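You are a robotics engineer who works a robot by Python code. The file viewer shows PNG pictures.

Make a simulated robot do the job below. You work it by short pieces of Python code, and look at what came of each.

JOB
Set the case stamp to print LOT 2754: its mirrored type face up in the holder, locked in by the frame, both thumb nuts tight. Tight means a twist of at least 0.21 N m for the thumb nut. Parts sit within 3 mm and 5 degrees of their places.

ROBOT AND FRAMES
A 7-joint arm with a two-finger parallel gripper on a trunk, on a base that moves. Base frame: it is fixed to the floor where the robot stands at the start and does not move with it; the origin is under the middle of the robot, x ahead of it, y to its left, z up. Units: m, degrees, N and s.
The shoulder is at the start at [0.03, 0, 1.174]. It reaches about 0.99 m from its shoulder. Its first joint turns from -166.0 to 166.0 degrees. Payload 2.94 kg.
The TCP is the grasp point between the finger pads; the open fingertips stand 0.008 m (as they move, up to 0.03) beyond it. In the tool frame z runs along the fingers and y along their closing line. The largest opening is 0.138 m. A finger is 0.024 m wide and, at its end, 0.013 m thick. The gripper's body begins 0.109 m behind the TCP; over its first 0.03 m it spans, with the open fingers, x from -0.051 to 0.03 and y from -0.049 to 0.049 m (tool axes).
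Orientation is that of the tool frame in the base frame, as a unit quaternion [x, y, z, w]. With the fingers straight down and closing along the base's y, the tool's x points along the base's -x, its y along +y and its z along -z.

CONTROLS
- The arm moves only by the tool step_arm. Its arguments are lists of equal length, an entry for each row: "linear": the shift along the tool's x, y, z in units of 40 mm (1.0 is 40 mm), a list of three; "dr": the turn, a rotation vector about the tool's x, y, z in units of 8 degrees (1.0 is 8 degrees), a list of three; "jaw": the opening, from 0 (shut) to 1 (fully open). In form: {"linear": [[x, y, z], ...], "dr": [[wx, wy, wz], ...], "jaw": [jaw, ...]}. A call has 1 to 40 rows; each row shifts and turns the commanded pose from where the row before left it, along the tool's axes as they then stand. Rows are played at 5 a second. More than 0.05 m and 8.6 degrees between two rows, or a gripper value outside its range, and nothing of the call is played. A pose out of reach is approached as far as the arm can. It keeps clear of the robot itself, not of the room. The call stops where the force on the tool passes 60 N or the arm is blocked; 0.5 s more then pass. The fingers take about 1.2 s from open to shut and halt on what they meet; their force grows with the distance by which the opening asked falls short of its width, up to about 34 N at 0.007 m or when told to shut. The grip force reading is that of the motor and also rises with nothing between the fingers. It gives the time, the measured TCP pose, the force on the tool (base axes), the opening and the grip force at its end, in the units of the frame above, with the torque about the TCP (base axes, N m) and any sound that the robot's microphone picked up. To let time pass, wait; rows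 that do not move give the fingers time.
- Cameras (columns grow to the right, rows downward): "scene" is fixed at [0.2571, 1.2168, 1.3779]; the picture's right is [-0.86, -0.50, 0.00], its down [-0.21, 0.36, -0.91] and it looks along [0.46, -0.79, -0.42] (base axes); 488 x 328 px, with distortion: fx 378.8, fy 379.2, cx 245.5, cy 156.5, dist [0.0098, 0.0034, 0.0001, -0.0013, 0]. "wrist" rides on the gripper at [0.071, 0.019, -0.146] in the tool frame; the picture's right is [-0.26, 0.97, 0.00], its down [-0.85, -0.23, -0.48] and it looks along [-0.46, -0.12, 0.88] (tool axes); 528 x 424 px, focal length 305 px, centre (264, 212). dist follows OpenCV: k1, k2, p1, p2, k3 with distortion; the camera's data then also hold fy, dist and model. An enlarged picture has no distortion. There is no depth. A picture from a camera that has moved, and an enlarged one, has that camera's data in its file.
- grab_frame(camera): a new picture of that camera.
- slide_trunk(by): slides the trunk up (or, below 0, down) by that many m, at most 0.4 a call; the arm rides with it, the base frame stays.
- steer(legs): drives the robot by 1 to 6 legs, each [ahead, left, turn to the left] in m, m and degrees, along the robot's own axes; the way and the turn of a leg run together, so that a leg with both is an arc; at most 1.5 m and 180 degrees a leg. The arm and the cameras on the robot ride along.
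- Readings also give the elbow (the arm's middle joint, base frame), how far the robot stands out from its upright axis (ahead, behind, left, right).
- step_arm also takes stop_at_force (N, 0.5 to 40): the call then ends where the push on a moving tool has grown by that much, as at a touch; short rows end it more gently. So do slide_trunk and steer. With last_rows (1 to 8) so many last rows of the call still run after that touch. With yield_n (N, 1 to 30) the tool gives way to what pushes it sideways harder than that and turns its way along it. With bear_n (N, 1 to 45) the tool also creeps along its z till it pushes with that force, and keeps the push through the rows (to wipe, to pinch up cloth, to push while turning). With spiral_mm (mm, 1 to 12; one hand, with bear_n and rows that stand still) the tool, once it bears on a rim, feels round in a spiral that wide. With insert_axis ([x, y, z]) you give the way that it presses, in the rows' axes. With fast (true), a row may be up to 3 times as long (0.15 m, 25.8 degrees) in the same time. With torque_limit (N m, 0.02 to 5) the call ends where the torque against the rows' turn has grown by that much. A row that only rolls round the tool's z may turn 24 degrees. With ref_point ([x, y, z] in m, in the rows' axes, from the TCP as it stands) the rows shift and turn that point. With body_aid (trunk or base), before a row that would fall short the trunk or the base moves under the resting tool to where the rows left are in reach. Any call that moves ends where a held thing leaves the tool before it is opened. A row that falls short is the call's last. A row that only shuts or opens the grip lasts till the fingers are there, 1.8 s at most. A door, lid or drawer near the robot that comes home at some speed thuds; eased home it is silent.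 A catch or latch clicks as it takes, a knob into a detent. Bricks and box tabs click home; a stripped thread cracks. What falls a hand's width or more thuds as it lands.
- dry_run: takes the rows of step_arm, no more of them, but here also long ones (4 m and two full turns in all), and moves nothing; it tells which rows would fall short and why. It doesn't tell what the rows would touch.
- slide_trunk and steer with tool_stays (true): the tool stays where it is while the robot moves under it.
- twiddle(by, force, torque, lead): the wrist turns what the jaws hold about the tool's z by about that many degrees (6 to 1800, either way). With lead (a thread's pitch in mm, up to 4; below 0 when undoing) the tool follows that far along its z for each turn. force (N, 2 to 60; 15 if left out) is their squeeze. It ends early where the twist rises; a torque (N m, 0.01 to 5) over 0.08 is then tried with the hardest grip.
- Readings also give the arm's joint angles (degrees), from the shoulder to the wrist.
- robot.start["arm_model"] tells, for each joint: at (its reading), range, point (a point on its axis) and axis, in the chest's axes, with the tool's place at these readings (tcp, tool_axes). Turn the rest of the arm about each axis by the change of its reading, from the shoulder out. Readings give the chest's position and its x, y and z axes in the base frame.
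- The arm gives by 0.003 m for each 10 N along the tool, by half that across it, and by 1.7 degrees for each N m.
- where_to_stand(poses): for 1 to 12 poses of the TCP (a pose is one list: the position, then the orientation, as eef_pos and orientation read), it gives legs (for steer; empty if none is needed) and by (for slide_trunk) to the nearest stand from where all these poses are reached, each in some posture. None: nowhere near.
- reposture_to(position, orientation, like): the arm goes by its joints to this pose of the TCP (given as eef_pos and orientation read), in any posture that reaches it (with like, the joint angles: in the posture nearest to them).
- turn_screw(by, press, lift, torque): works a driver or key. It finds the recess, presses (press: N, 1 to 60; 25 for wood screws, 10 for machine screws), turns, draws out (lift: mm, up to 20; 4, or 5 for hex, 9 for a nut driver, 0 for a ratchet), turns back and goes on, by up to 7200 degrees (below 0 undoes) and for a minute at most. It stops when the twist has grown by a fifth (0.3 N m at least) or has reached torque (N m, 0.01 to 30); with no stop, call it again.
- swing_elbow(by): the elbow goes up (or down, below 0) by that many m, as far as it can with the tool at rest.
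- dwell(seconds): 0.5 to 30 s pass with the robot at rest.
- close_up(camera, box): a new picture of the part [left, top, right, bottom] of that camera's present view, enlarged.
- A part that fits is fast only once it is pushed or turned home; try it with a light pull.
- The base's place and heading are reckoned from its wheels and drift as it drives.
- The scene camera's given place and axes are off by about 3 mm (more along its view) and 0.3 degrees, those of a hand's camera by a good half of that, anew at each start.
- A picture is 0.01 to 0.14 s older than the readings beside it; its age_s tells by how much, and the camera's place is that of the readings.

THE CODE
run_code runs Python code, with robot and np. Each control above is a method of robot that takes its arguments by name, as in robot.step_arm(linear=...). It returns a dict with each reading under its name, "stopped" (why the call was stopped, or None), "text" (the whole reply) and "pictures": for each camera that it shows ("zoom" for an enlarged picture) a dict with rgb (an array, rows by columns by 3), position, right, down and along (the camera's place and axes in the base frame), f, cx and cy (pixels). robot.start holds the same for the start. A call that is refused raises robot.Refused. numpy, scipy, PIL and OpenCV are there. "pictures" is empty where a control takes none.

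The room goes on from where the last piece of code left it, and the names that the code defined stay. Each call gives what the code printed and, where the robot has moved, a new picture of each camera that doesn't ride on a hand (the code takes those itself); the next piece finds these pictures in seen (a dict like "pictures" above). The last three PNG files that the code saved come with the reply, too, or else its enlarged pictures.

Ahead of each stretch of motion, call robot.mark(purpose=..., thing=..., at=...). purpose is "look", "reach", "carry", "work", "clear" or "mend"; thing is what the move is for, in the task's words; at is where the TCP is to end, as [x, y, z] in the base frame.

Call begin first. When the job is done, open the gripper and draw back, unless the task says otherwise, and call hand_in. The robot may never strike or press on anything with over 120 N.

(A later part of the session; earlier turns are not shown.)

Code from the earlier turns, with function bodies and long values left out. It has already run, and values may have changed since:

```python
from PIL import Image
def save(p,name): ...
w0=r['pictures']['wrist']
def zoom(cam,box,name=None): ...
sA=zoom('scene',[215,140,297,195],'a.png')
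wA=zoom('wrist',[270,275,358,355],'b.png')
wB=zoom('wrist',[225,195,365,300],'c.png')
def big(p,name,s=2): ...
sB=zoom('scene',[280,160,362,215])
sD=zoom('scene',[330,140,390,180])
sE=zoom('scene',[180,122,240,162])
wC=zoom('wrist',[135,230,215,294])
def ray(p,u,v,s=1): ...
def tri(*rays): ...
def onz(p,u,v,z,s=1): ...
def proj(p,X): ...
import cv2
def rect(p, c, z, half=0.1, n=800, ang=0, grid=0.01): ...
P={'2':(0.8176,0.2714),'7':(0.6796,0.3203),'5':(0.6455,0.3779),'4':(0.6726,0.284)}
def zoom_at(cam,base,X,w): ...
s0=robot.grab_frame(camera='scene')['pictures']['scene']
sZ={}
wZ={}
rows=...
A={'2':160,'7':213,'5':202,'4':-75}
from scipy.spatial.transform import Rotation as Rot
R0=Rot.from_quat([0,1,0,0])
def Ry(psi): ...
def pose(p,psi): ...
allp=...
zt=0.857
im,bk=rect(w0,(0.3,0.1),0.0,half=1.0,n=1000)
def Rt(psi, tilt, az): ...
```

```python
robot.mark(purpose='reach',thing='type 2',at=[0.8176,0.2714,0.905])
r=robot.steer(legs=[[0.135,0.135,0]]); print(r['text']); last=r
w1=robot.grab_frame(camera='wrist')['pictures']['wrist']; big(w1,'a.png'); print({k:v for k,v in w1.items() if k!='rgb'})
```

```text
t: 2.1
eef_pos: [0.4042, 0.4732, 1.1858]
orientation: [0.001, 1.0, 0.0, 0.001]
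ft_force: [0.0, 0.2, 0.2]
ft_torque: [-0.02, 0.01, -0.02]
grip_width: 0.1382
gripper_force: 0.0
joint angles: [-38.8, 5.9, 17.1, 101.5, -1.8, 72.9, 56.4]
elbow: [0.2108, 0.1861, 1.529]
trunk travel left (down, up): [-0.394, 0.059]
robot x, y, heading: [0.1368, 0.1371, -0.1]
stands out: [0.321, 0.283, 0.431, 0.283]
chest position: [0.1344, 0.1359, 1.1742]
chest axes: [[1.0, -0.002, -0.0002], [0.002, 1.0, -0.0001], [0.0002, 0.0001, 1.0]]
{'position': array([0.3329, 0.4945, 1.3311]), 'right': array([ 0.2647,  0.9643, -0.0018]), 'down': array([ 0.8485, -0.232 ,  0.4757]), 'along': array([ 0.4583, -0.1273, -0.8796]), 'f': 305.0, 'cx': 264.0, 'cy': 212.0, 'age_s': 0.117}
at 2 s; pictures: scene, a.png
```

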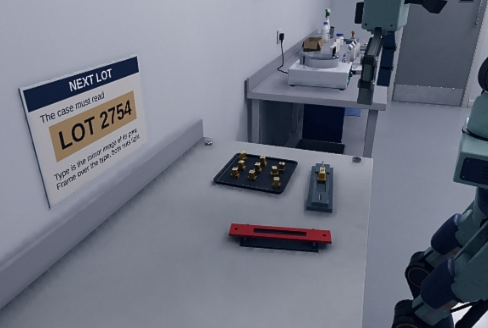

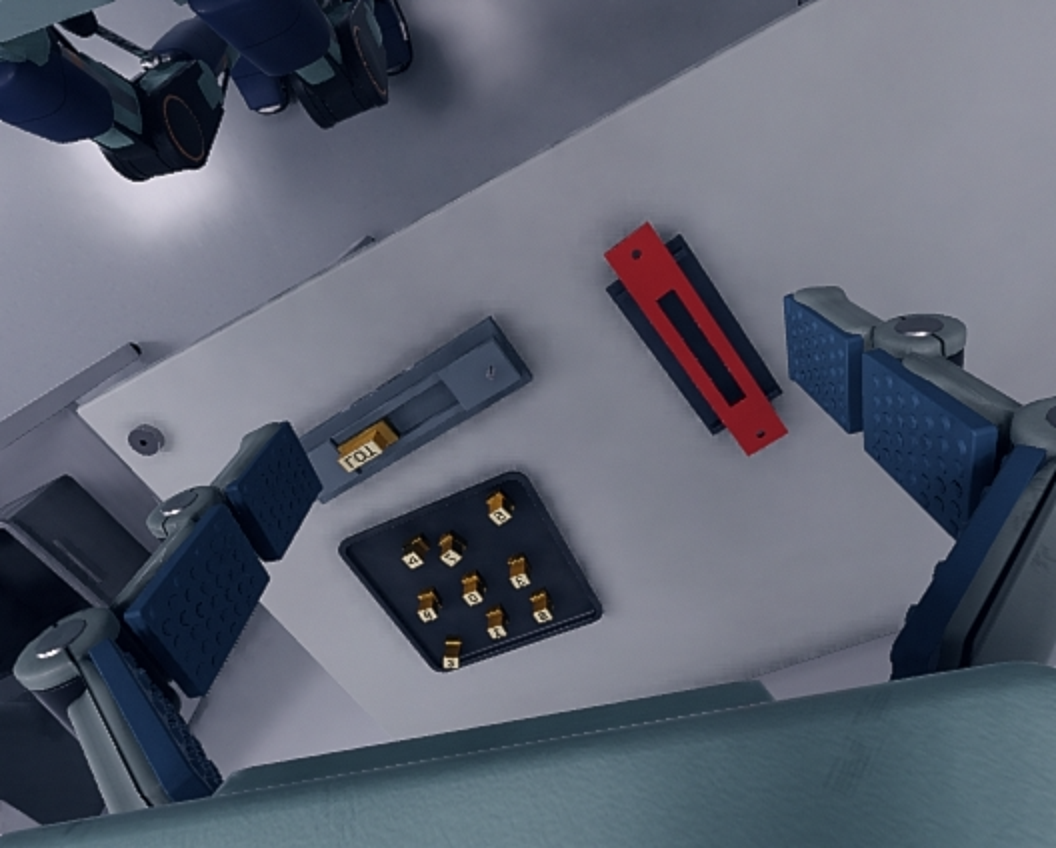

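```python
w1F=zoom('wrist',[270,105,430,233]); big(w1F,'a.png')
w1H=zoom('wrist',[140,150,275,258]); big(w1H,'b.png')
w1T=zoom('wrist',[180,238,305,338]); big(w1T,'c.png')
from scipy.spatial.transform import Slerp
cmd={'p':np.array(last['eef_pos']),'R':Rot.from_quat(last['orientation']),'j':1.0}
def rows_from(samples,p0,Rr):
    lin=[];dr=[];jw=[];p=p0.copy()
    for q,Q,j in samples:
        lin.append((Rr.inv().apply(q-p)/0.04).tolist()); dr.append((np.degrees((Rr.inv()*Q).as_rotvec())/8).tolist()); jw.append(float(j)); p=q;Rr=Q
    return dict(linear=lin,dr=dr,jaw=jw)
def psi_of(R):
    x=R.apply([-1,0,0]); return np.degrees(np.arctan2(x[1],x[0]))
def line(p1,R1,j1=None,v=0.035,w=7.5,n=None,ease=True,jfirst=False):
    p0,Ra,j0=cmd['p'],cmd['R'],cmd['j']; p1=np.array(p1,float); j1=j0 if j1 is None else j1
    rv=(Ra.inv()*R1).as_rotvec()
    k=1.25 if ease else 1
    if n is None: n=int(max(1,np.ceil(k*np.linalg.norm(p1-p0)/v),np.ceil(k*np.degrees(np.linalg.norm(rv))/w)))
    t=np.arange(1,n+1)/n
    s=prof(t) if ease else t
    return [(p0+(p1-p0)*a,Ra*Rot.from_rotvec(rv*a),j1) for a in s]
def prof(t,a=0.2):
    t=np.asarray(t,float); vm=1/(1-a)
    return np.where(t<a,vm*t*t/(2*a),np.where(t>1-a,1-vm*(1-t)**2/(2*a),vm*(t-a/2)))
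S=line([0.8176,0.2714,0.97],Ry(-110),0.28)
print(len(S)); print(robot.dry_run(**rows_from(S,cmd['p'],cmd['R']))['text'])
```

```text
19
every row is in reach
at 2 s; pictures: scene, a.png, b.png, c.png
```

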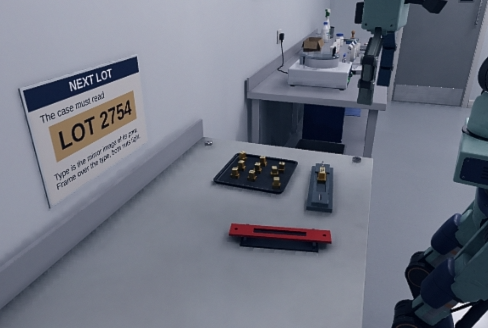

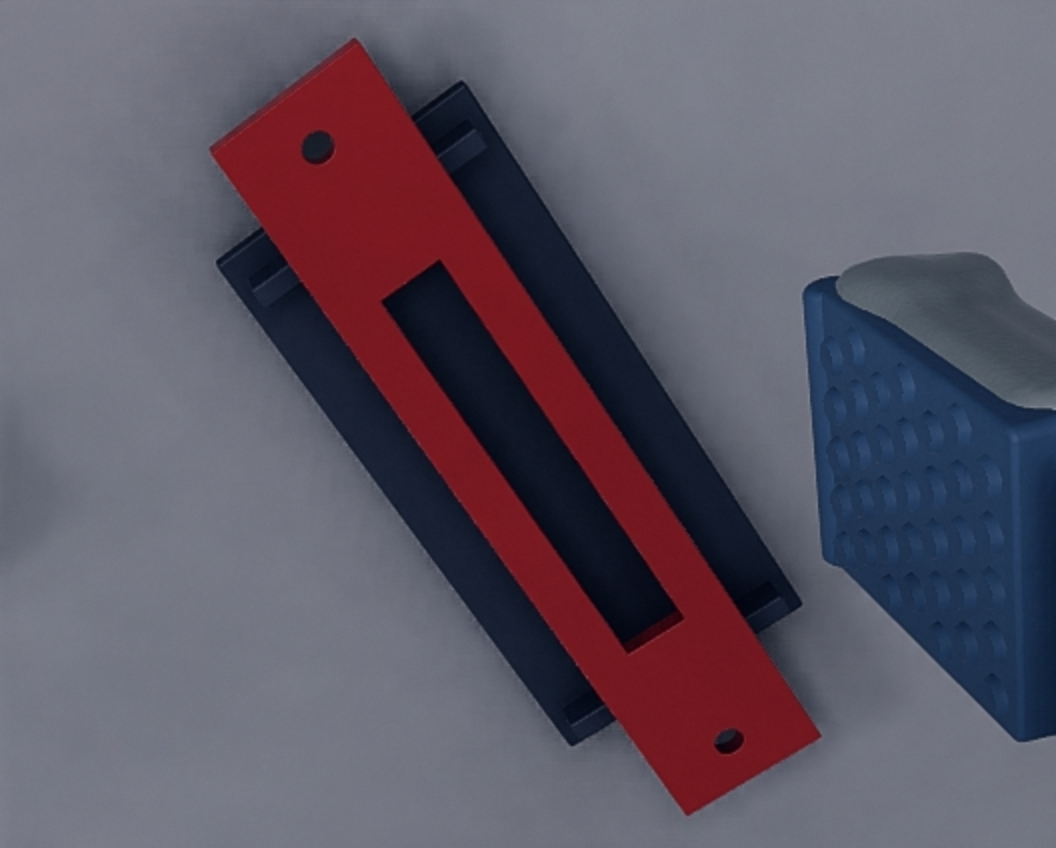

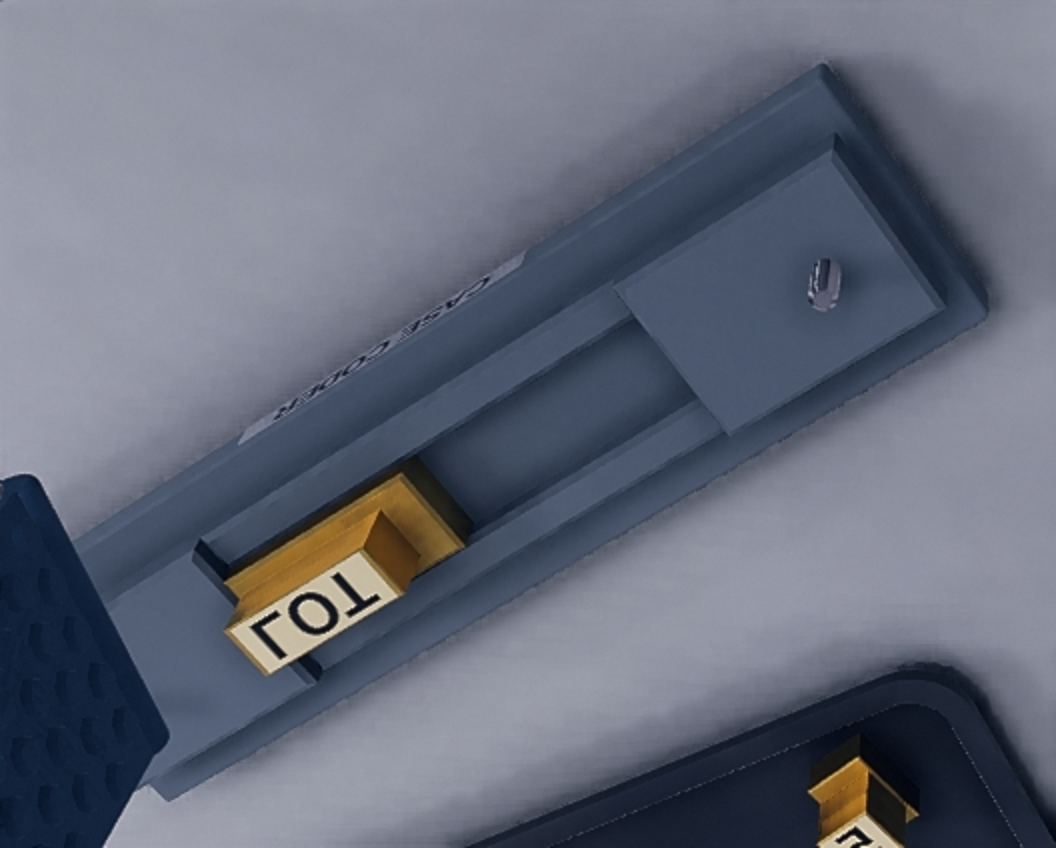

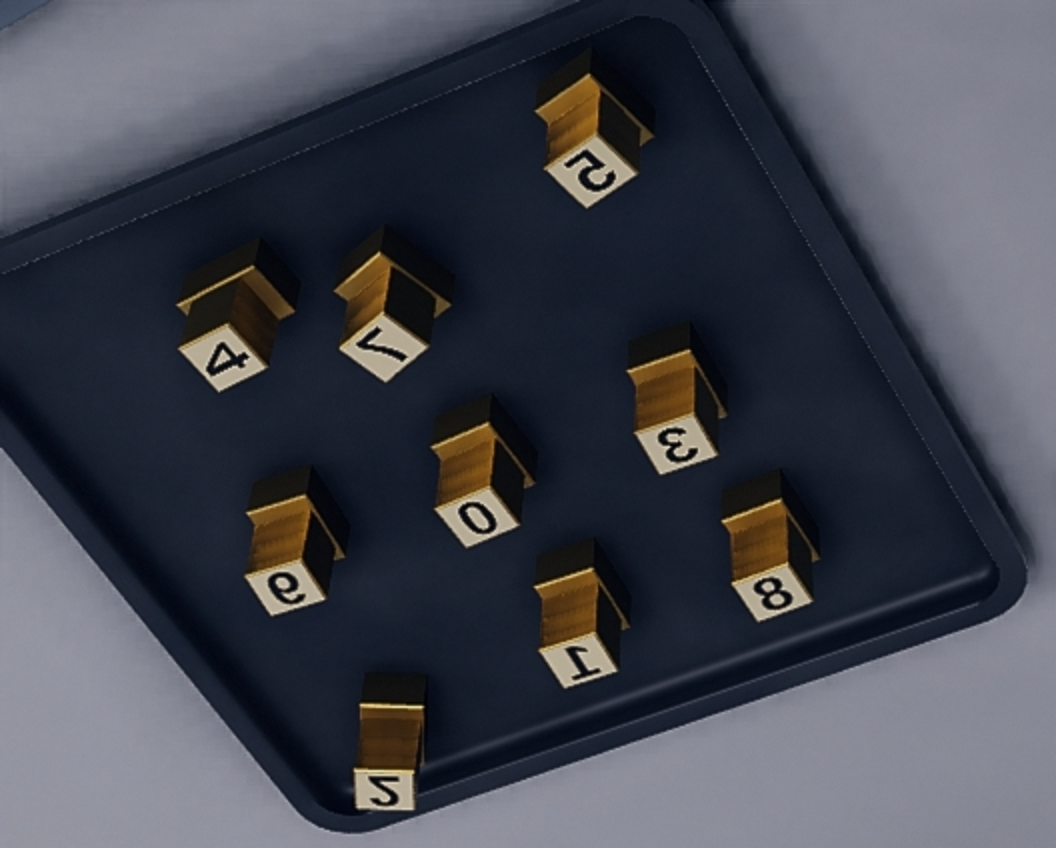

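```python
LOG=[]
def run(S,quiet=False,**kw):
    global last
    r=robot.step_arm(**rows_from(S,cmd['p'],cmd['R']),**kw); last=r
    cmd['p'],cmd['R'],cmd['j']=np.array(S[-1][0]),S[-1][1],S[-1][2]
    Rm=Rot.from_quat(r['orientation'])
    LOG.append((cmd['p'].copy(),cmd['R'],r))
    print('stopped:',r['stopped'],'| pos',r['eef_pos'],'err mm',np.round((np.array(r['eef_pos'])-cmd['p'])*1000,1),'rot err',np.round(np.degrees((Rm*cmd['R'].inv()).as_rotvec()),2),'F',r['ft_force'],'T',r['ft_torque'],'grip',r['grip_width'],r['gripper_force'])
    if not quiet: print(r['text'])
    return r
def wrist(): return robot.grab_frame(camera='wrist')['pictures']['wrist']
print(onz(w1T,385,789,0.888,2),onz(w1T,590,172,0.888,2),onz(w1T,385,346,0.888,2),onz(w1T,222,356,0.888,2))
print([onz(w1T,u,v,0.888,2) for u,v in [(355,768),(415,769),(414,811),(356,809)]])
robot.mark(purpose='reach',thing='type 2',at=[0.8176,0.2714,0.905])
r=run(line([0.8165,0.2714,0.96],Ry(-108),0.25))
w2=wrist(); big(w2,'a.png')
```

```text
[0.8161 0.2776 0.888 ] [0.6479 0.3808 0.888 ] [0.6818 0.3232 0.888 ] [0.6749 0.2873 0.888 ]
[array([0.8071, 0.2728, 0.888 ]), array([0.8113, 0.287 , 0.888 ]), array([0.8255, 0.282 , 0.888 ]), array([0.821 , 0.2683, 0.888 ])]
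stopped: None | pos [0.8158, 0.271, 0.9578] err mm [-0.7 -0.4 -2.2] rot err [0.03 0.16 0.02] F [0.6, 0.5, -1.1] T [0.0, 0.05, 0.0] grip 0.0345 0.1
t: 6.4
eef_pos: [0.8158, 0.271, 0.9578]
orientation: [0.809, 0.588, -0.001, -0.001]
ft_force: [0.6, 0.5, -1.1]
ft_torque: [0.0, 0.05, 0.0]
grip_width: 0.0345
gripper_force: 0.1
joint angles: [-16.7, 59.9, -11.2, 52.0, 10.4, 69.1, 115.1]
elbow: [0.4803, 0.2252, 1.325]
joints allow a turn about the tool's z of: [60.0, -310.0]
trunk travel left (down, up): [-0.394, 0.059]
robot x, y, heading: [0.1371, 0.1374, -0.1]
stands out: [0.744, 0.283, 0.292, 0.283]
chest position: [0.1346, 0.1362, 1.1742]
chest axes: [[1.0, -0.0019, 0.0], [0.0019, 1.0, 0.0], [0.0, 0.0, 1.0]]
at 6 s; pictures: scene, a.png
```

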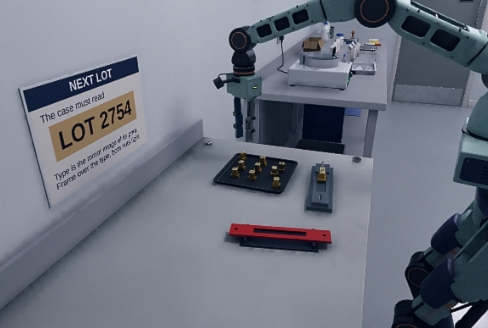

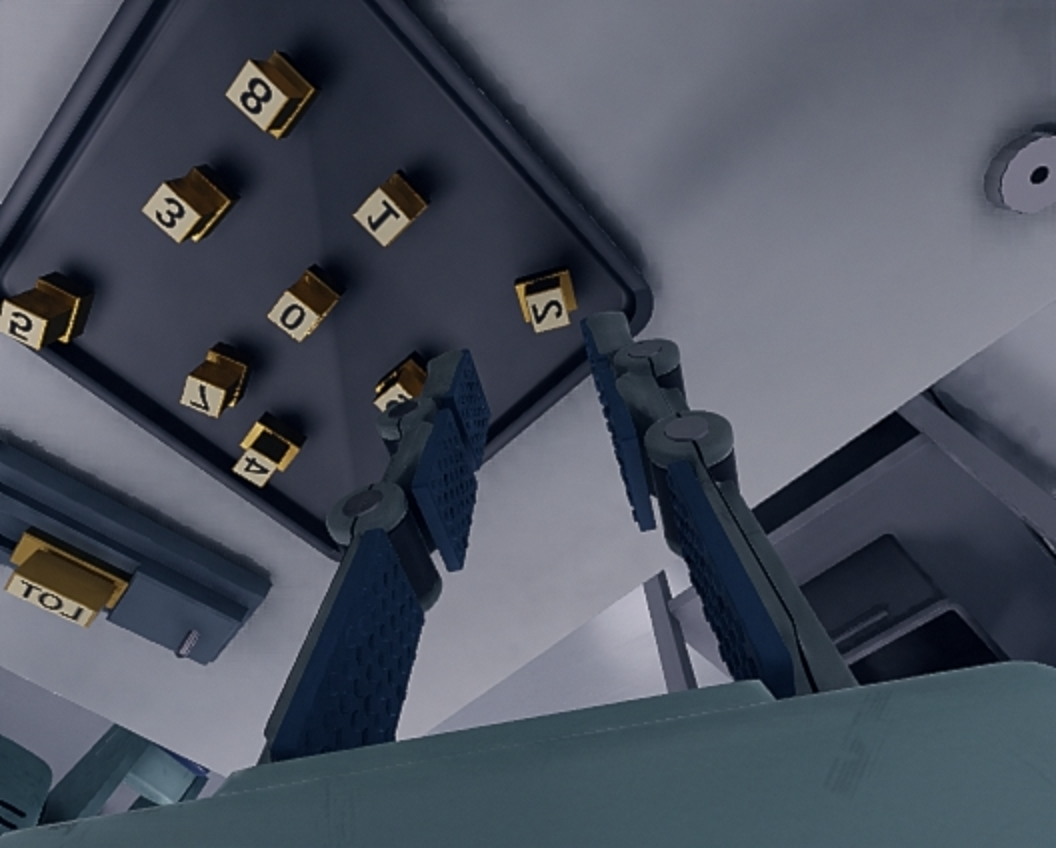

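```python
print({k:v for k,v in w2.items() if k!='rgb'})
w2a=zoom('wrist',[205,120,335,224]); big(w2a,'a.png')
s2=zoom('scene',[210,112,292,167]); big(s2,'b.png')
def face(p,c,z,half=0.014,n=560,ang=0,show=None):
    im,bk=rect(p,c,z,half=half,n=n,ang=ang)
    b=cv2.GaussianBlur(im[...,2].astype(np.float32),(0,0),1.5)
    hi=np.percentile(b[n//2-n//5:n//2+n//5,n//2-n//5:n//2+n//5],85); m=(b>0.5*(hi+45)).astype(np.uint8)
    cs,_=cv2.findContours(m,cv2.RETR_EXTERNAL,cv2.CHAIN_APPROX_NONE)
    c0=max(cs,key=lambda c_:cv2.contourArea(c_)/(1+(np.linalg.norm(c_.mean(0)[0]-n/2)/(n/4))**4))[:,0,:].astype(float)
    box=cv2.boxPoints(cv2.minAreaRect(c0.astype(np.float32))); L=[]
    for i in range(4):
        a,b_=box[i],box[(i+1)%4]; d=(b_-a); ln=np.linalg.norm(d); d=d/ln; nn=np.array([-d[1],d[0]])
        t=(c0-a)@d/ln; e=np.abs((c0-a)@nn); q=c0[(t>.12)&(t<.88)&(e<ln*0.1)]
        L.append(cv2.fitLine(q.astype(np.float32),cv2.DIST_HUBER,0,.01,.01).ravel())
    C=[]
    for i in range(4):
        l1,l2=L[i-1],L[i]; t=np.linalg.solve(np.array([l1[:2],-l2[:2]]).T,l2[2:]-l1[2:]); C.append(l1[2:]+t[0]*l1[:2])
    W=np.array([bk(*q) for q in C]); E=np.roll(W,-1,0)-W
    an=np.degrees(np.angle(np.mean(np.exp(4j*np.arctan2(E[:,1],E[:,0])))))/4
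    if show: cv2.polylines(im,[np.int32(np.round(C))],True,(255,0,0),1); Image.fromarray(im).save(show)
    return W.mean(0),an,np.linalg.norm(E,axis=1)*1000,W
PA={'2':(0.8176,0.2744),'7':(0.6796,0.3203),'5':(0.6455,0.3779),'4':(0.6726,0.284),'0':(0.7341,0.324),'3':(0.7246,0.3749),'8':(0.7756,0.3843),'1':(0.785,0.3344)}
w2Z={}
for k,c in PA.items():
    w2Z[k]=zoom_at('wrist',w2,[*c,0.885],88)
    for nm,p in (('w2',w2Z[k]),('w1',w1T)):
        try:
            f=face(p,c,0.888,show='c.png' if (k=='2' and nm=='w2') else None); print(k,nm,f[0],round(f[1],1),f[2].round(2))
        except Exception as e: print(k,nm,e)
```

```text
{'position': array([0.8565, 0.3339, 1.1035]), 'right': array([ 0.8367, -0.5477, -0.0025]), 'down': array([-0.4799, -0.7353,  0.4785]), 'along': array([-0.2639, -0.3992, -0.8781]), 'f': 305.0, 'cx': 264.0, 'cy': 212.0, 'age_s': 0.111}
2 w2 [0.8235 0.2714 0.888 ] -17.6 [12.68 13.69 12.72 13.68]
2 w1 [0.8162 0.2771 0.888 ] -17.4 [14.27 14.17 14.04 14.  ]
7 w2 [0.6847 0.3203 0.888 ] 2.7 [27.79 15.03 28.45 20.29]
7 w1 [0.6821 0.3225 0.888 ] 29.8 [14.08 13.71 14.07 13.59]
5 w2 [0.6469 0.369  0.888 ] 13.1 [17.37 22.79  6.73 33.97]
5 w1 [0.6479 0.3809 0.888 ] 23.8 [14.08 13.32 14.   12.95]
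4 w2 [0.6646 0.284  0.888 ] 2.5 [ 9.36 28.42 14.51 27.95]
4 w1 [0.6755 0.2871 0.888 ] 16.6 [13.13 14.3  13.09 14.66]
0 w2 [0.7346 0.324  0.888 ] 1.7 [27.91 23.31 28.31 29.03]
0 w1 [0.7358 0.3271 0.888 ] 13.7 [14.03 13.36 14.12 13.53]
3 w2 [0.7244 0.375  0.888 ] -0.2 [27.41 27.04 28.19 28.17]
3 w1 [0.7265 0.3776 0.888 ] 8.5 [14.08 13.37 14.04 13.37]
8 w2 [0.7839 0.3794 0.888 ] 8.8 [14.02 10.16 13.79 12.94]
8 w1 [0.7767 0.3869 0.888 ] 11.5 [14.1  13.84 14.01 13.77]
1 w2 [0.7932 0.3298 0.888 ] 6.4 [13.89 10.51 13.79 12.77]
1 w1 [0.7861 0.3365 0.888 ] 8.3 [14.07 13.9  14.09 13.67]
at 6 s; pictures: a.png, b.png, c.png
```

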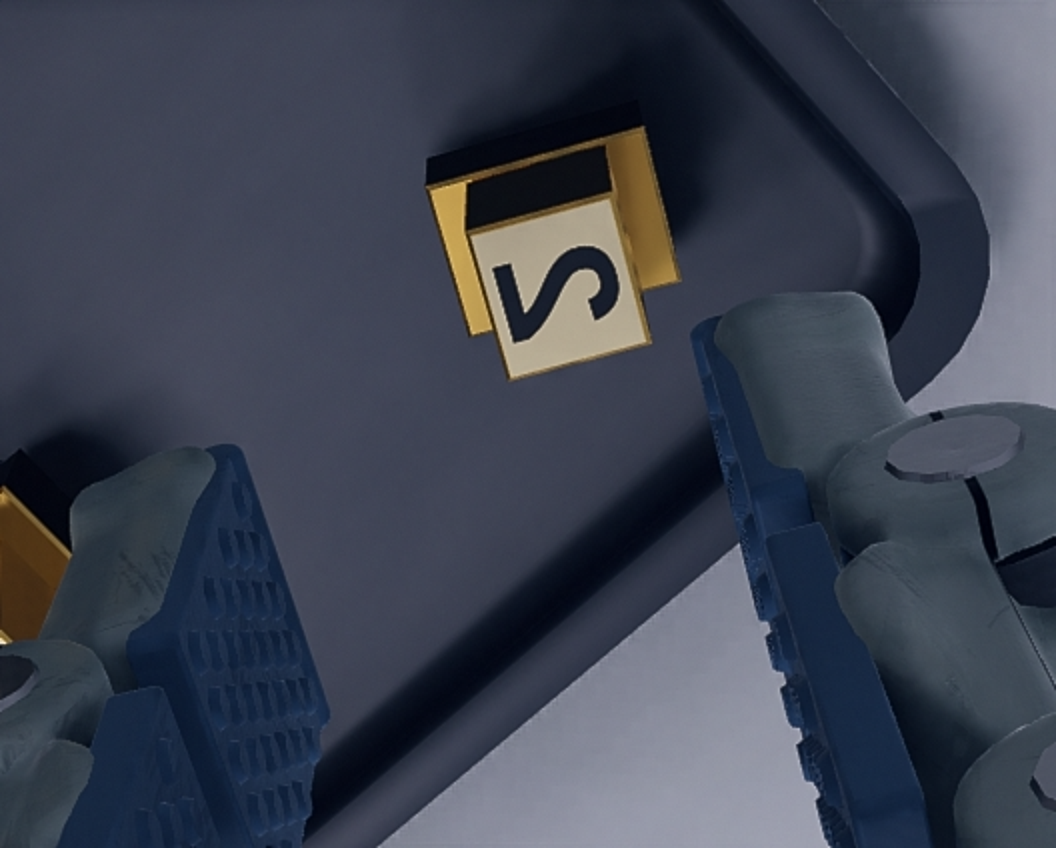

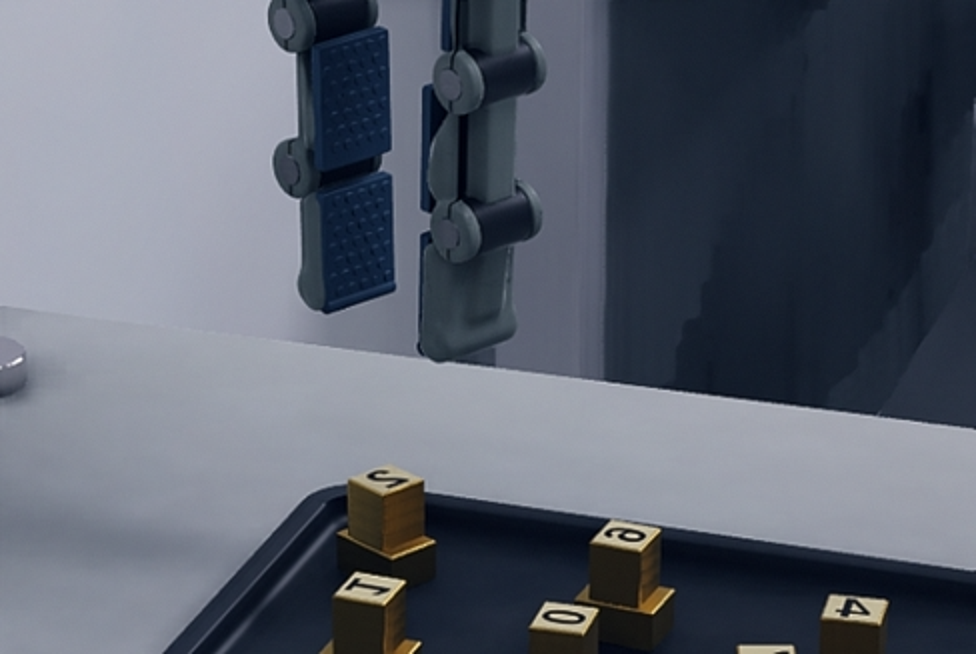

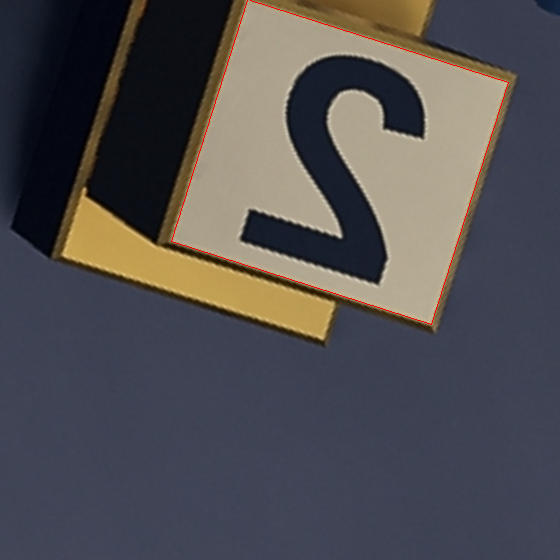

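```python
def camR(p): 
    M=np.array([p['right'],p['down'],p['along']]).T; return Rot.from_matrix(M)
for p,rr in ((w0,robot.start),(w2,last)):
    Rm=Rot.from_quat(rr['orientation']); print(Rm.inv().apply(p['position']-rr['eef_pos']),(Rm.inv()*camR(p)).as_matrix().T)
th=np.radians(28.45);c15,s15=np.cos(np.radians(15)),np.sin(np.radians(15))
CT=dict(position=np.array([0.071,0.019,-0.1457]),right=np.array([-s15,c15,0]),down=np.array([-np.cos(th)*c15,-np.cos(th)*s15,-np.sin(th)]),along=np.array([-np.sin(th)*c15,-np.sin(th)*s15,np.cos(th)]))
def intool(p,C=None): return {**p,**(C or CT)}
q=intool(w2a)
for z in (0.02,0.025,0.03):
    print(z,[onz(q,u,v,z,2) for u,v in [(240,447),(330,720),(692,330)]])
fL=zoom('wrist',[185,165,273,236]); big(fL,'a.png')
fR=zoom('wrist',[260,148,348,219]); big(fR,'b.png')
PB={k:(c[0]+0.008,c[1]-0.005) for k,c in PA.items()}
def face(p,c,z,half=0.014,n=560,ang=0,show=None):
    im,bk=rect(p,c,z,half=half,n=n,ang=ang)
    b=cv2.GaussianBlur(im.min(2).astype(np.float32),(0,0),1.5)
    hi=np.percentile(b[n//2-n//5:n//2+n//5,n//2-n//5:n//2+n//5],80); m=(b>0.7*hi).astype(np.uint8)
    cs,_=cv2.findContours(m,cv2.RETR_EXTERNAL,cv2.CHAIN_APPROX_NONE)
    c0=max(cs,key=lambda c_:cv2.contourArea(c_)/(1+(np.linalg.norm(c_.mean(0)[0]-n/2)/(n/4))**4))[:,0,:].astype(float)
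    box=cv2.boxPoints(cv2.minAreaRect(c0.astype(np.float32))); L=[]
    for i in range(4):
        a,b_=box[i],box[(i+1)%4]; d=(b_-a); ln=np.linalg.norm(d); d=d/ln; nn=np.array([-d[1],d[0]])
        t=(c0-a)@d/ln; e=np.abs((c0-a)@nn); q=c0[(t>.12)&(t<.88)&(e<ln*0.06)]
        L.append(cv2.fitLine(q.astype(np.float32),cv2.DIST_HUBER,0,.01,.01).ravel())
    C=[]
    for i in range(4):
        l1,l2=L[i-1],L[i]; t=np.linalg.solve(np.array([l1[:2],-l2[:2]]).T,l2[2:]-l1[2:]); C.append(l1[2:]+t[0]*l1[:2])
    W=np.array([bk(*q) for q in C]); E=np.roll(W,-1,0)-W
    an=np.degrees(np.angle(np.mean(np.exp(4j*np.arctan2(E[:,1],E[:,0])))))/4
    if show: cv2.polylines(im,[np.int32(np.round(C))],True,(255,0,0),1); Image.fromarray(im).save(show)
    return W.mean(0),an,np.linalg.norm(E,axis=1)*1000,W
OBS=[]
for k in PA:
    for nm,p,c in (('w2',w2Z[k],PB[k]),('w1',w1T,PA[k]),('w0',wA,PA[k])):
        if nm=='w0' and k in '21': continue
        try:
            f=face(p,c,0.888); f=face(p,f[0],0.888); print(k,nm,f[0],round(f[1],1),f[2].round(2)); OBS.append((k,nm,p,f[0]))
        except Exception as e: print(k,nm,e)
```

```text
[ 0.0715  0.0187 -0.1449] [[-0.2627  0.9649 -0.0009]
 [-0.8495 -0.2317 -0.474 ]
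 [-0.4576 -0.1238  0.8805]]
[ 0.0723  0.0189 -0.1458] [[-0.2627  0.9649 -0.0001]
 [-0.8478 -0.2308 -0.4775]
 [-0.4608 -0.1254  0.8786]]
0.02 [array([ 0.0124, -0.0144,  0.02  ]), array([-0.0103, -0.0145,  0.02  ]), array([0.0126, 0.0187, 0.02  ])]
0.025 [array([ 0.0106, -0.0154,  0.025 ]), array([-0.0128, -0.0155,  0.025 ]), array([0.0108, 0.0186, 0.025 ])]
0.03 [array([ 0.0089, -0.0164,  0.03  ]), array([-0.0153, -0.0165,  0.03  ]), array([0.009 , 0.0186, 0.03  ])]
2 w2 [0.8235 0.2714 0.888 ] -17.6 [12.64 13.64 12.69 13.63]
2 w1 [0.8162 0.2771 0.888 ] -17.5 [14.21 14.08 13.93 13.94]
7 w2 [0.691  0.3161 0.888 ] 29.9 [13.8  12.87 13.79 12.89]
7 w1 [0.6821 0.3225 0.888 ] 29.8 [14.01 13.63 13.99 13.53]
7 w0 [0.678  0.3193 0.888 ] 29.8 [13.97 13.89 13.96 13.89]
5 w2 [0.6507 0.3651 0.888 ] 20.2 [28.92 33.72 14.17 30.55]
5 w1 [0.648  0.3809 0.888 ] 24.1 [14.01 12.98 13.93 12.86]
5 w0 [0.6437 0.3777 0.888 ] 24.0 [13.98 13.75 13.91 13.6 ]
4 w2 [0.6845 0.2811 0.888 ] 16.4 [12.81 13.88 12.81 13.88]
4 w1 [0.6756 0.2871 0.888 ] 16.3 [13.02 14.08 12.98 14.25]
4 w0 [0.6713 0.2839 0.888 ] 16.3 [12.98 14.73 12.96 14.76]
0 w2 [0.744  0.3207 0.888 ] 13.5 [13.79 12.88 13.82 12.87]
0 w1 [0.7359 0.3272 0.888 ] 13.5 [13.96 13.18 14.02 13.14]
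0 w0 [0.7317 0.324  0.888 ] 13.3 [13.98 13.96 13.88 13.96]
3 w2 [0.7348 0.3703 0.888 ] 8.5 [13.71 12.8  13.73 12.77]
3 w1 [0.7266 0.3776 0.888 ] 8.5 [14.01 13.12 13.97 13.1 ]
3 w0 [0.7223 0.3745 0.888 ] 8.4 [13.93 14.1  13.97 14.02]
8 w2 [0.7845 0.3795 0.888 ] 11.5 [13.6  12.7  13.63 12.66]
8 w1 [0.7767 0.3869 0.888 ] 11.4 [14.02 13.73 13.94 13.6 ]
8 w0 [0.773  0.3839 0.888 ] 11.4 [14.01 14.3  13.95 14.19]
1 w2 [0.7937 0.3299 0.888 ] 8.6 [13.68 12.78 13.73 12.74]
1 w1 [0.7861 0.3365 0.888 ] 8.3 [14.01 13.74 14.03 13.58]
at 6 s; pictures: a.png, b.png
```

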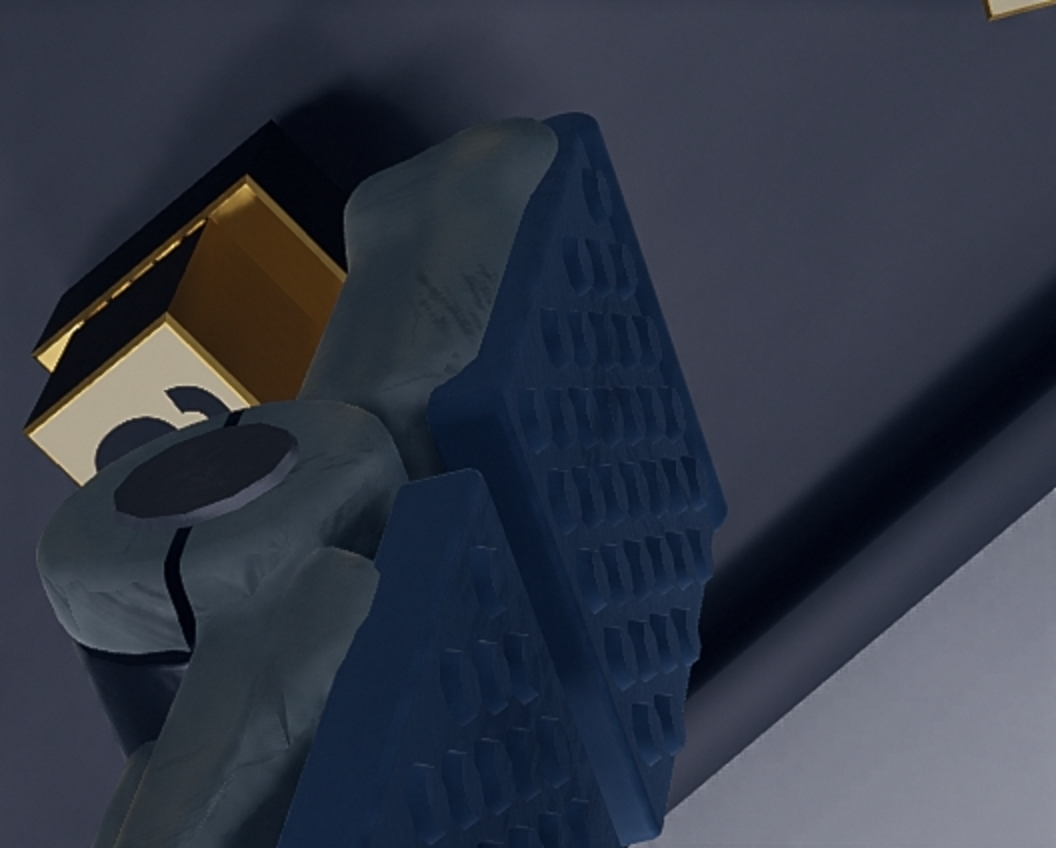

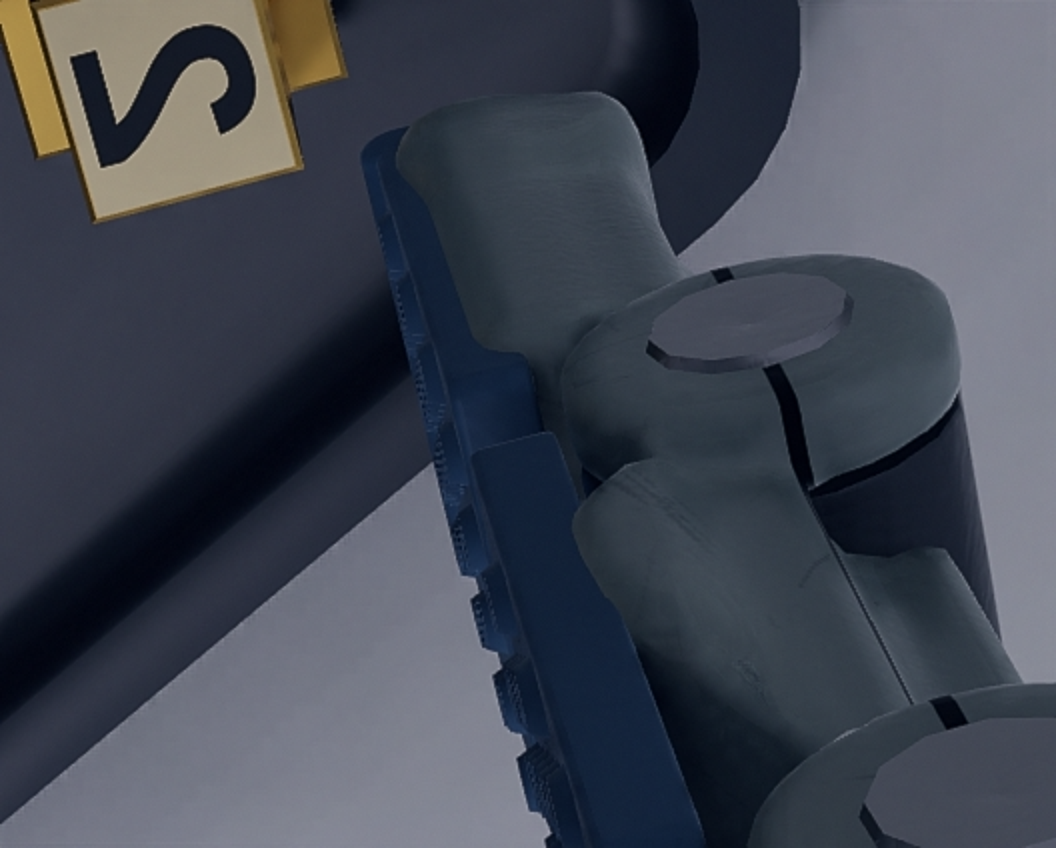

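```python
from scipy.optimize import least_squares
ca,sa=0.9649,0.2627; th=np.radians(28.41)
CT=dict(position=np.array([0.0712,0.0192,-0.1457]),right=np.array([-sa,ca,0]),down=np.array([-np.cos(th)*ca,-np.cos(th)*sa,-np.sin(th)]),along=np.array([-np.sin(th)*ca,-np.sin(th)*sa,np.cos(th)]))
def nrm(p,u,v,s=1):
    u=(u+0.5)/s-0.5; v=(v+0.5)/s-0.5
    return np.array([(u-p['cx'])/p['f'],(v-p['cy'])/p['f']])
def nrmX(p,X): return nrm(p,*proj(p,X))
VIEWS={'s':(s0,'scene',0),'w0':(w0,'wrist',0),'w1':(w1,'wrist',1),'w2':(w2,'wrist',1)}
O=[]  # (point, view, normalised xy, sigma rad)
for k,nm,p,X in OBS:
    if (k,nm)==('5','w2'): continue
    O.append((k,nm,nrmX(p,X),0.0005))
for k,a in [('5',(365,229)),('7',(354,163)),('4',(398,138)),('0',(252,142)),('3',(219,187)),('8',(118,171)),('1',(154,128)),('2',(163,73))]: O.append((k,'s',nrm(sA,*a),0.0005))
for n,a,b,c in [('L1',(537,86),(304,615),(226,630)),('L2',(478,82),(333,650),(269,674)),('L3',(472,152),(467,584),(403,594)),('L4',(533,156),(439,543),(363,548)),
  ('B1',(573,512),(888,209),(833,153)),('B2',(373,493),(962,338),(941,307)),('SL',(481,410),(880,343),(824,297))]:
    O+= [(n,'s',nrm(sB,*a,2),0.0005),(n,'w0',nrm(wB,*b,2),0.001),(n,'w1',nrm(w1H,*c,2),0.001)]
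for n,a,b in [('B3',(592,53),(80,628)),('B4',(427,39),(182,737)),('SR',(512,18),(172,700))]:
    O+= [(n,'s',nrm(sB,*a,2),0.0005),(n,'w0',nrm(wB,*b,2),0.001)]
O+=[('N1','s',nrm(sD,437,299,2),0.0004),('N1','w0',nrm(wC,465,427,2),0.0005),('N1','w1',nrm(w1,144,440,2),0.002),('N2','s',nrm(sE,459,320,2),0.0004)]
w2H=zoom('wrist',[0,235,140,347]); big(w2H,'a.png')
w2N=zoom('wrist',[440,50,528,121]); big(w2N,'b.png')
w2G=zoom('wrist',[300,170,528,353]); big(w2G,'c.png')
```

```text
at 6 s; pictures: a.png, b.png, c.png
```

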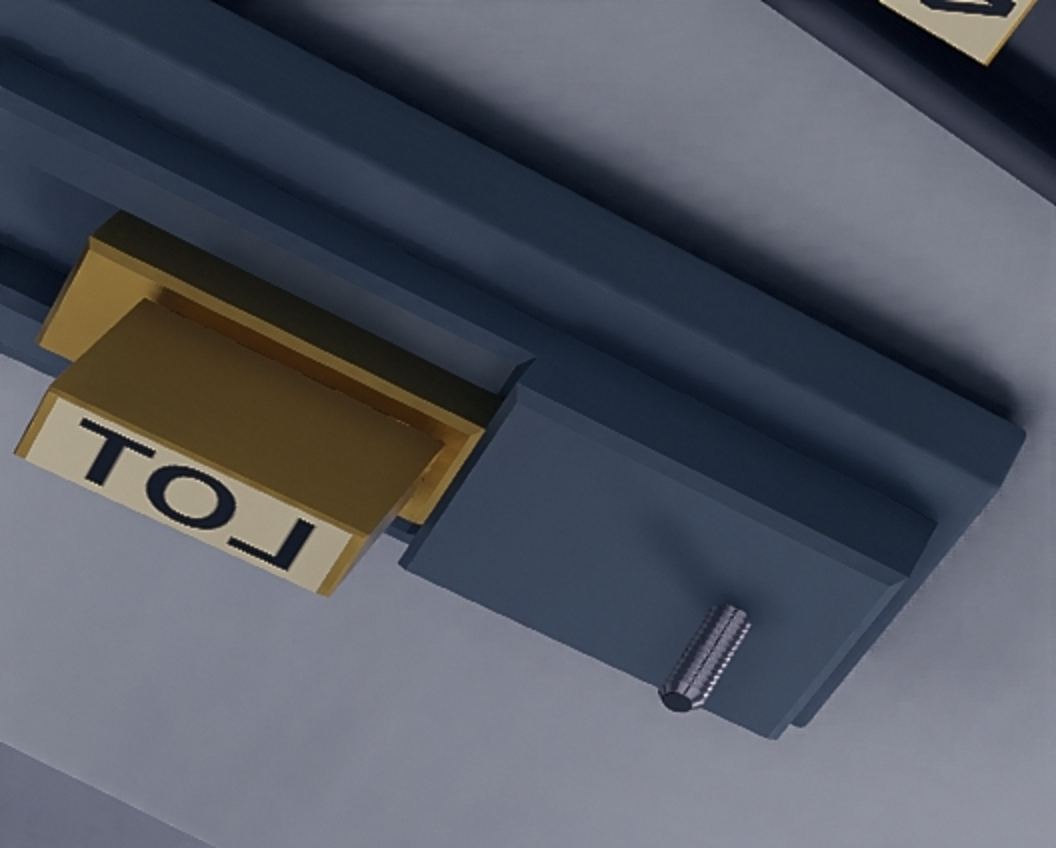

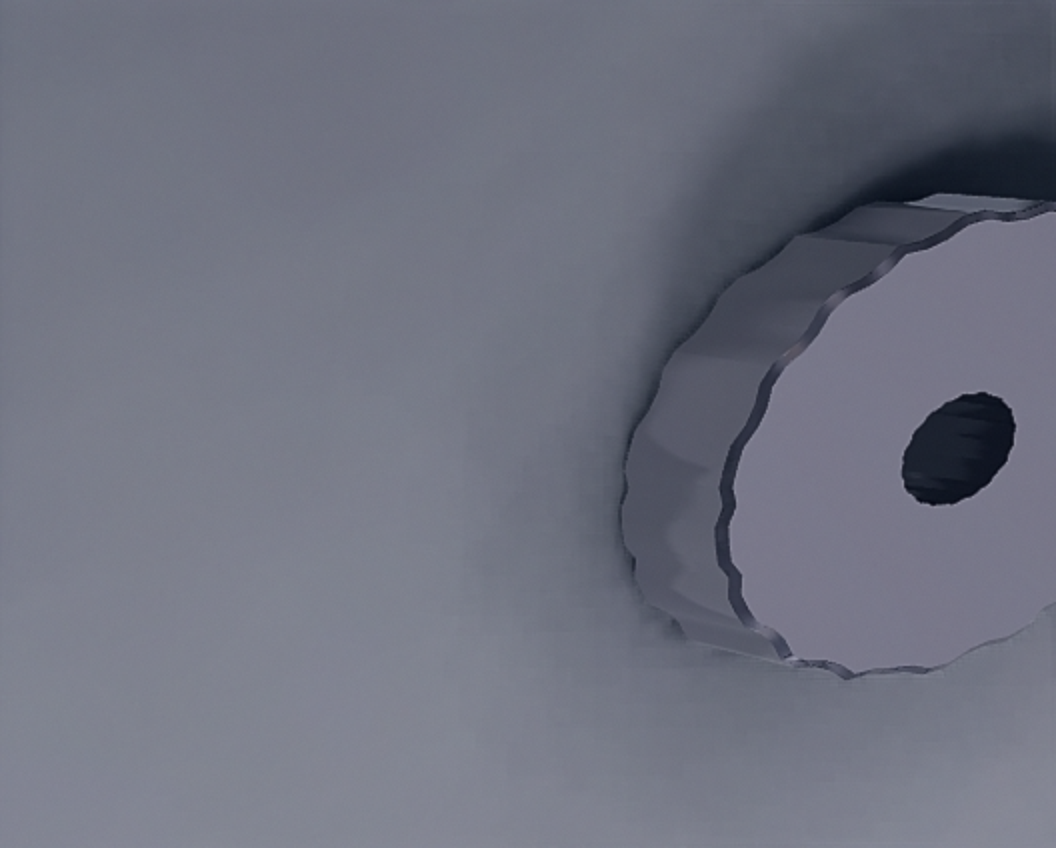

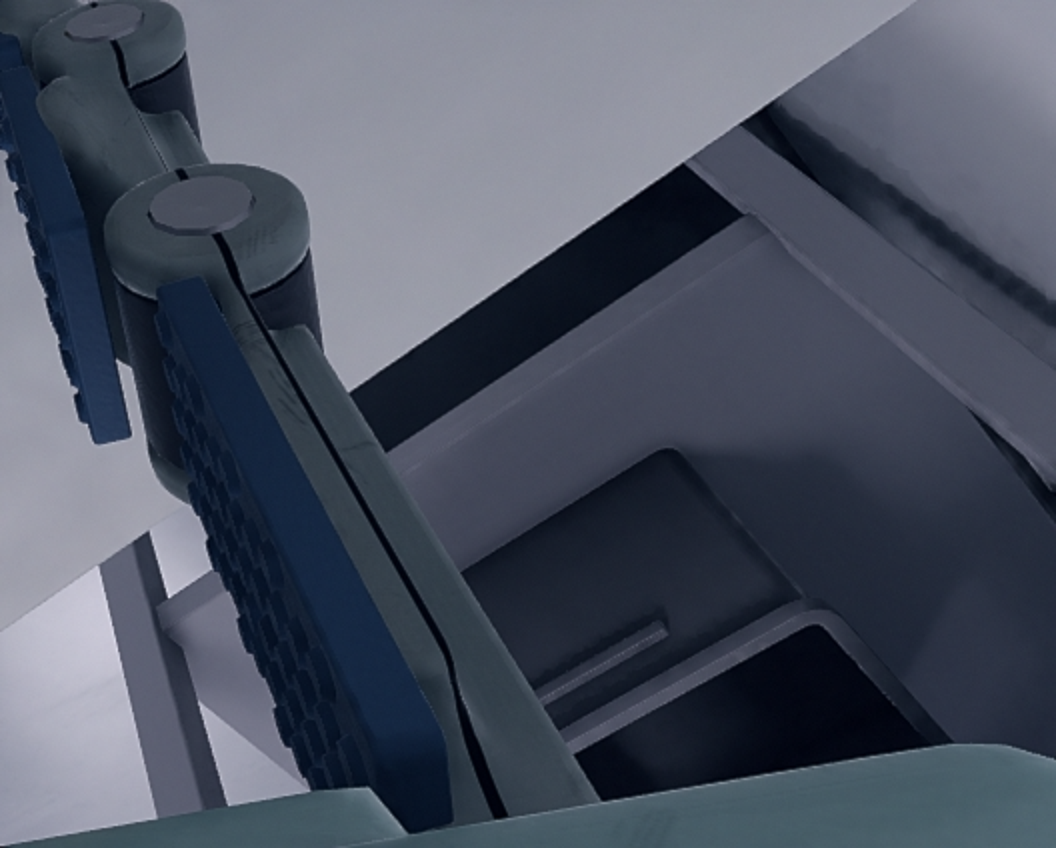

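```python
for n,a in [('L1',(329,597)),('L2',(366,539)),('L3',(49,394)),('L4',(14,454)),('B4',(900,583)),('B3',(773,739)),('SR',(677,701))]: O.append((n,'w2',nrm(w2H,*a,2),0.001))
O.append(('N2','w2',nrm(w2N,959,449,2),0.0005))
# finger tip corners: seen in wrist (tool-fixed) and scene
O+=[('F1','w2',nrm(fL,595,112,2),0.002),('F2','w2',nrm(fL,729,522,2),0.002),('F3','w2',nrm(fR,357,140,2),0.002),
    ('F3','s',nrm(s2,326,314,2),0.0005),('F4','s',nrm(s2,397,289,2),0.0005)]
def cam_of(v,par):
    p,kind,ep=VIEWS[v]; Rc=camR(p); t=np.array(p['position'],float)
    if kind=='wrist':
        t=t+Rc.apply(par['m'][:3]); Rc=Rc*Rot.from_rotvec(par['m'][3:])
    e=par['v'+v]; t=t+e[:3]; Rc=Rot.from_rotvec(e[3:])*Rc
    if ep!=EP:
        o=par['o%d'%ep]; Ro=Rot.from_euler('z',o[2]); t=Ro.apply(t)+[o[0],o[1],0]; Rc=Ro*Rc
    return t,Rc
RCT=camR(CT)
def tool_of(v,par):
    t,Rc=cam_of(v,par); Rn=Rc*Rot.from_rotvec(par['m'][3:]).inv(); tn=t-Rn.apply(par['m'][:3]); Rt_=Rn*RCT.inv()
    return tn-Rt_.apply(CT['position']),Rt_
EP=1
PTS={}
def BA(extra=None,verbose=True):
    global PAR,CC
    names=sorted({o[0] for o in O}); init={'m':np.zeros(6),'f':np.array([0.012,0.027])}
    for v in VIEWS: init['v'+v]=np.zeros(6)
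    for e in {x[2] for x in VIEWS.values()}-{EP}: init['o%d'%e]=np.zeros(3)
    for n in names:
        if n in PTS: init['p'+n]=PTS[n]; continue
        o=[o for o in O if o[0]==n][0]; p=VIEWS[o[1]][0]; d=p['along']+p['right']*o[2][0]+p['down']*o[2][1]; init['p'+n]=p['position']+d*(0.89-p['position'][2])/d[2]
    keys=list(init); idx=np.cumsum([0]+[len(init[k]) for k in keys])
    un=lambda x:{k:x[idx[i]:idx[i+1]] for i,k in enumerate(keys)}
    def res(x):
        par=un(x); C={v:(lambda t,R_:(t,R_.as_matrix()))(*cam_of(v,par)) for v in VIEWS}; r=[]
        for n,v,xy,s in O:
            q=(par['p'+n]-C[v][0])@C[v][1]; r+=list((q[:2]/q[2]-xy)/s)
        r+=list(par['m'][:3]/0.002)+list(par['m'][3:]/np.radians(0.2))
        for v in VIEWS:
            s=(0.004,0.3) if VIEWS[v][1]=='scene' else (0.0005,0.1)
            r+=list(par['v'+v][:3]/s[0])+list(par['v'+v][3:]/np.radians(s[1]))
        for k in keys:
            if k[0]=='o': r+=list(par[k]/[0.006,0.006,0.008])
        t,Rt_=tool_of('w2',par); a,zt=par['f']
        for n,(sx,sy) in dict(F1=(1,-1),F2=(-1,-1),F3=(1,1),F4=(-1,1)).items():
            r+=list((Rt_.inv().apply(par['p'+n]-t)-[sx*a,sy*0.01725,zt])/0.0003)
        zs=np.array([par['p'+k][2] for k in PA]); r+=list((zs-zs.mean())/0.0002)
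        r+=[(par['pN1'][2]-par['pN2'][2])/0.0002,(par['pSL'][2]-par['pSR'][2])/0.0003]
        if extra: r+=extra(par)
        return np.array(r)
    s=least_squares(res,np.concatenate([init[k] for k in keys]),loss='soft_l1',f_scale=2,x_scale=0.001)
    PAR=un(s.x); sd=un(np.sqrt(np.diag(np.linalg.pinv(s.jac.T@s.jac))))
    for n in names: PTS[n]=PAR['p'+n]
    Rc=RCT*Rot.from_rotvec(PAR['m'][3:]); M=Rc.as_matrix()
    CC=dict(position=CT['position']+RCT.apply(PAR['m'][:3]),right=M[:,0],down=M[:,1],along=M[:,2])
    print('cost',s.cost,len(s.fun),len(s.x))
    for k in keys:
        if verbose or k[0]!='p': print(k,(PAR[k]*1000).round(1),'+-',(sd[k]*1000).round(1))
BA(); print(tool_of('w2',PAR)[0],CC)
```

```text
cost 20.99455466679292 201 107
m [-1.6 -0.8 -1.1  1.7 -0.5  0.8] +- [0.5 1.  1.7 1.6 1.8 2.2]
f [12.3 28.2] +- [0.3 2.1]
vs [-0.4  2.1 -2.2  3.2 -1.3 -1.6] +- [2.3 2.5 2.6 2.2 1.4 2.5]
vw0 [ 0.  -0.   0.1 -0.  -0.   0.1] +- [0.5 0.5 0.5 1.6 1.3 1.6]
vw1 [ 0.1 -0.1  0.2 -1.  -1.   1. ] +- [0.5 0.5 0.5 1.5 1.3 1.3]
vw2 [-0.1  0.1 -0.2  0.8 -0.8 -1.6] +- [0.5 0.5 0.5 1.7 1.6 1.4]
o0 [ 3.4  1.5 -0.6] +- [1.4 1.7 2.2]
p0 [740.2 323.1 881.8] +- [0.6 0.6 2.1]
p1 [791.4 332.5 881.7] +- [0.6 0.6 2.1]
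p2 [821.9 272.2 881.7] +- [0.7 0.7 2.1]
p3 [730.8 374.2 881.7] +- [0.6 0.6 2.1]
p4 [679.  282.5 881.8] +- [0.6 0.6 2.1]
p5 [651.1 377.6 881.7] +- [0.6 0.6 2.1]
p7 [685.7 318.5 881.7] +- [0.6 0.6 2.1]
p8 [781.9 383.6 881.7] +- [0.6 0.7 2.1]
pB1 [487.4 420.2 875.4] +- [0.7 0.8 2.2]
pB2 [526.9 432.  874.4] +- [0.7 0.8 2.2]
pB3 [556.2 203.8 873.5] +- [0.7 0.8 2.2]
pB4 [596.  216.7 874.4] +- [0.7 0.8 2.2]
pF1 [802.9 289.1 929.6] +- [0.6 0.6 2.2]
pF2 [795.2 265.9 929.6] +- [0.6 0.6 2.2]
pF3 [835.7 278.5 929.4] +- [0.6 0.6 2.2]
pF4 [828.1 255.2 929.5] +- [0.6 0.7 2.2]
pL1 [551.9 263.8 891.6] +- [0.6 0.7 2.2]
pL2 [564.7 268.  891.6] +- [0.6 0.7 2.2]
pL3 [553.1 304.6 892.1] +- [0.6 0.7 2.2]
pL4 [540.1 300.8 891.8] +- [0.6 0.7 2.2]
pN1 [504.1  87.3 859.4] +- [0.9 1.1 2.4]
pN2 [999.7 209.2 859.4] +- [1.4 1.2 2.4]
pSL [512.1 411.6 889.1] +- [0.7 0.8 2.2]
pSR [571.4 224.8 889.1] +- [0.7 0.7 2.2]
[0.8156 0.2722 0.9577] {'position': array([ 0.0728,  0.018 , -0.1462]), 'right': array([-0.2636,  0.9646,  0.0001]), 'down': array([-0.8493, -0.232 , -0.4743]), 'along': array([-0.4575, -0.1251,  0.8804])}
at 6 s; pictures: none, as the robot has not moved
```

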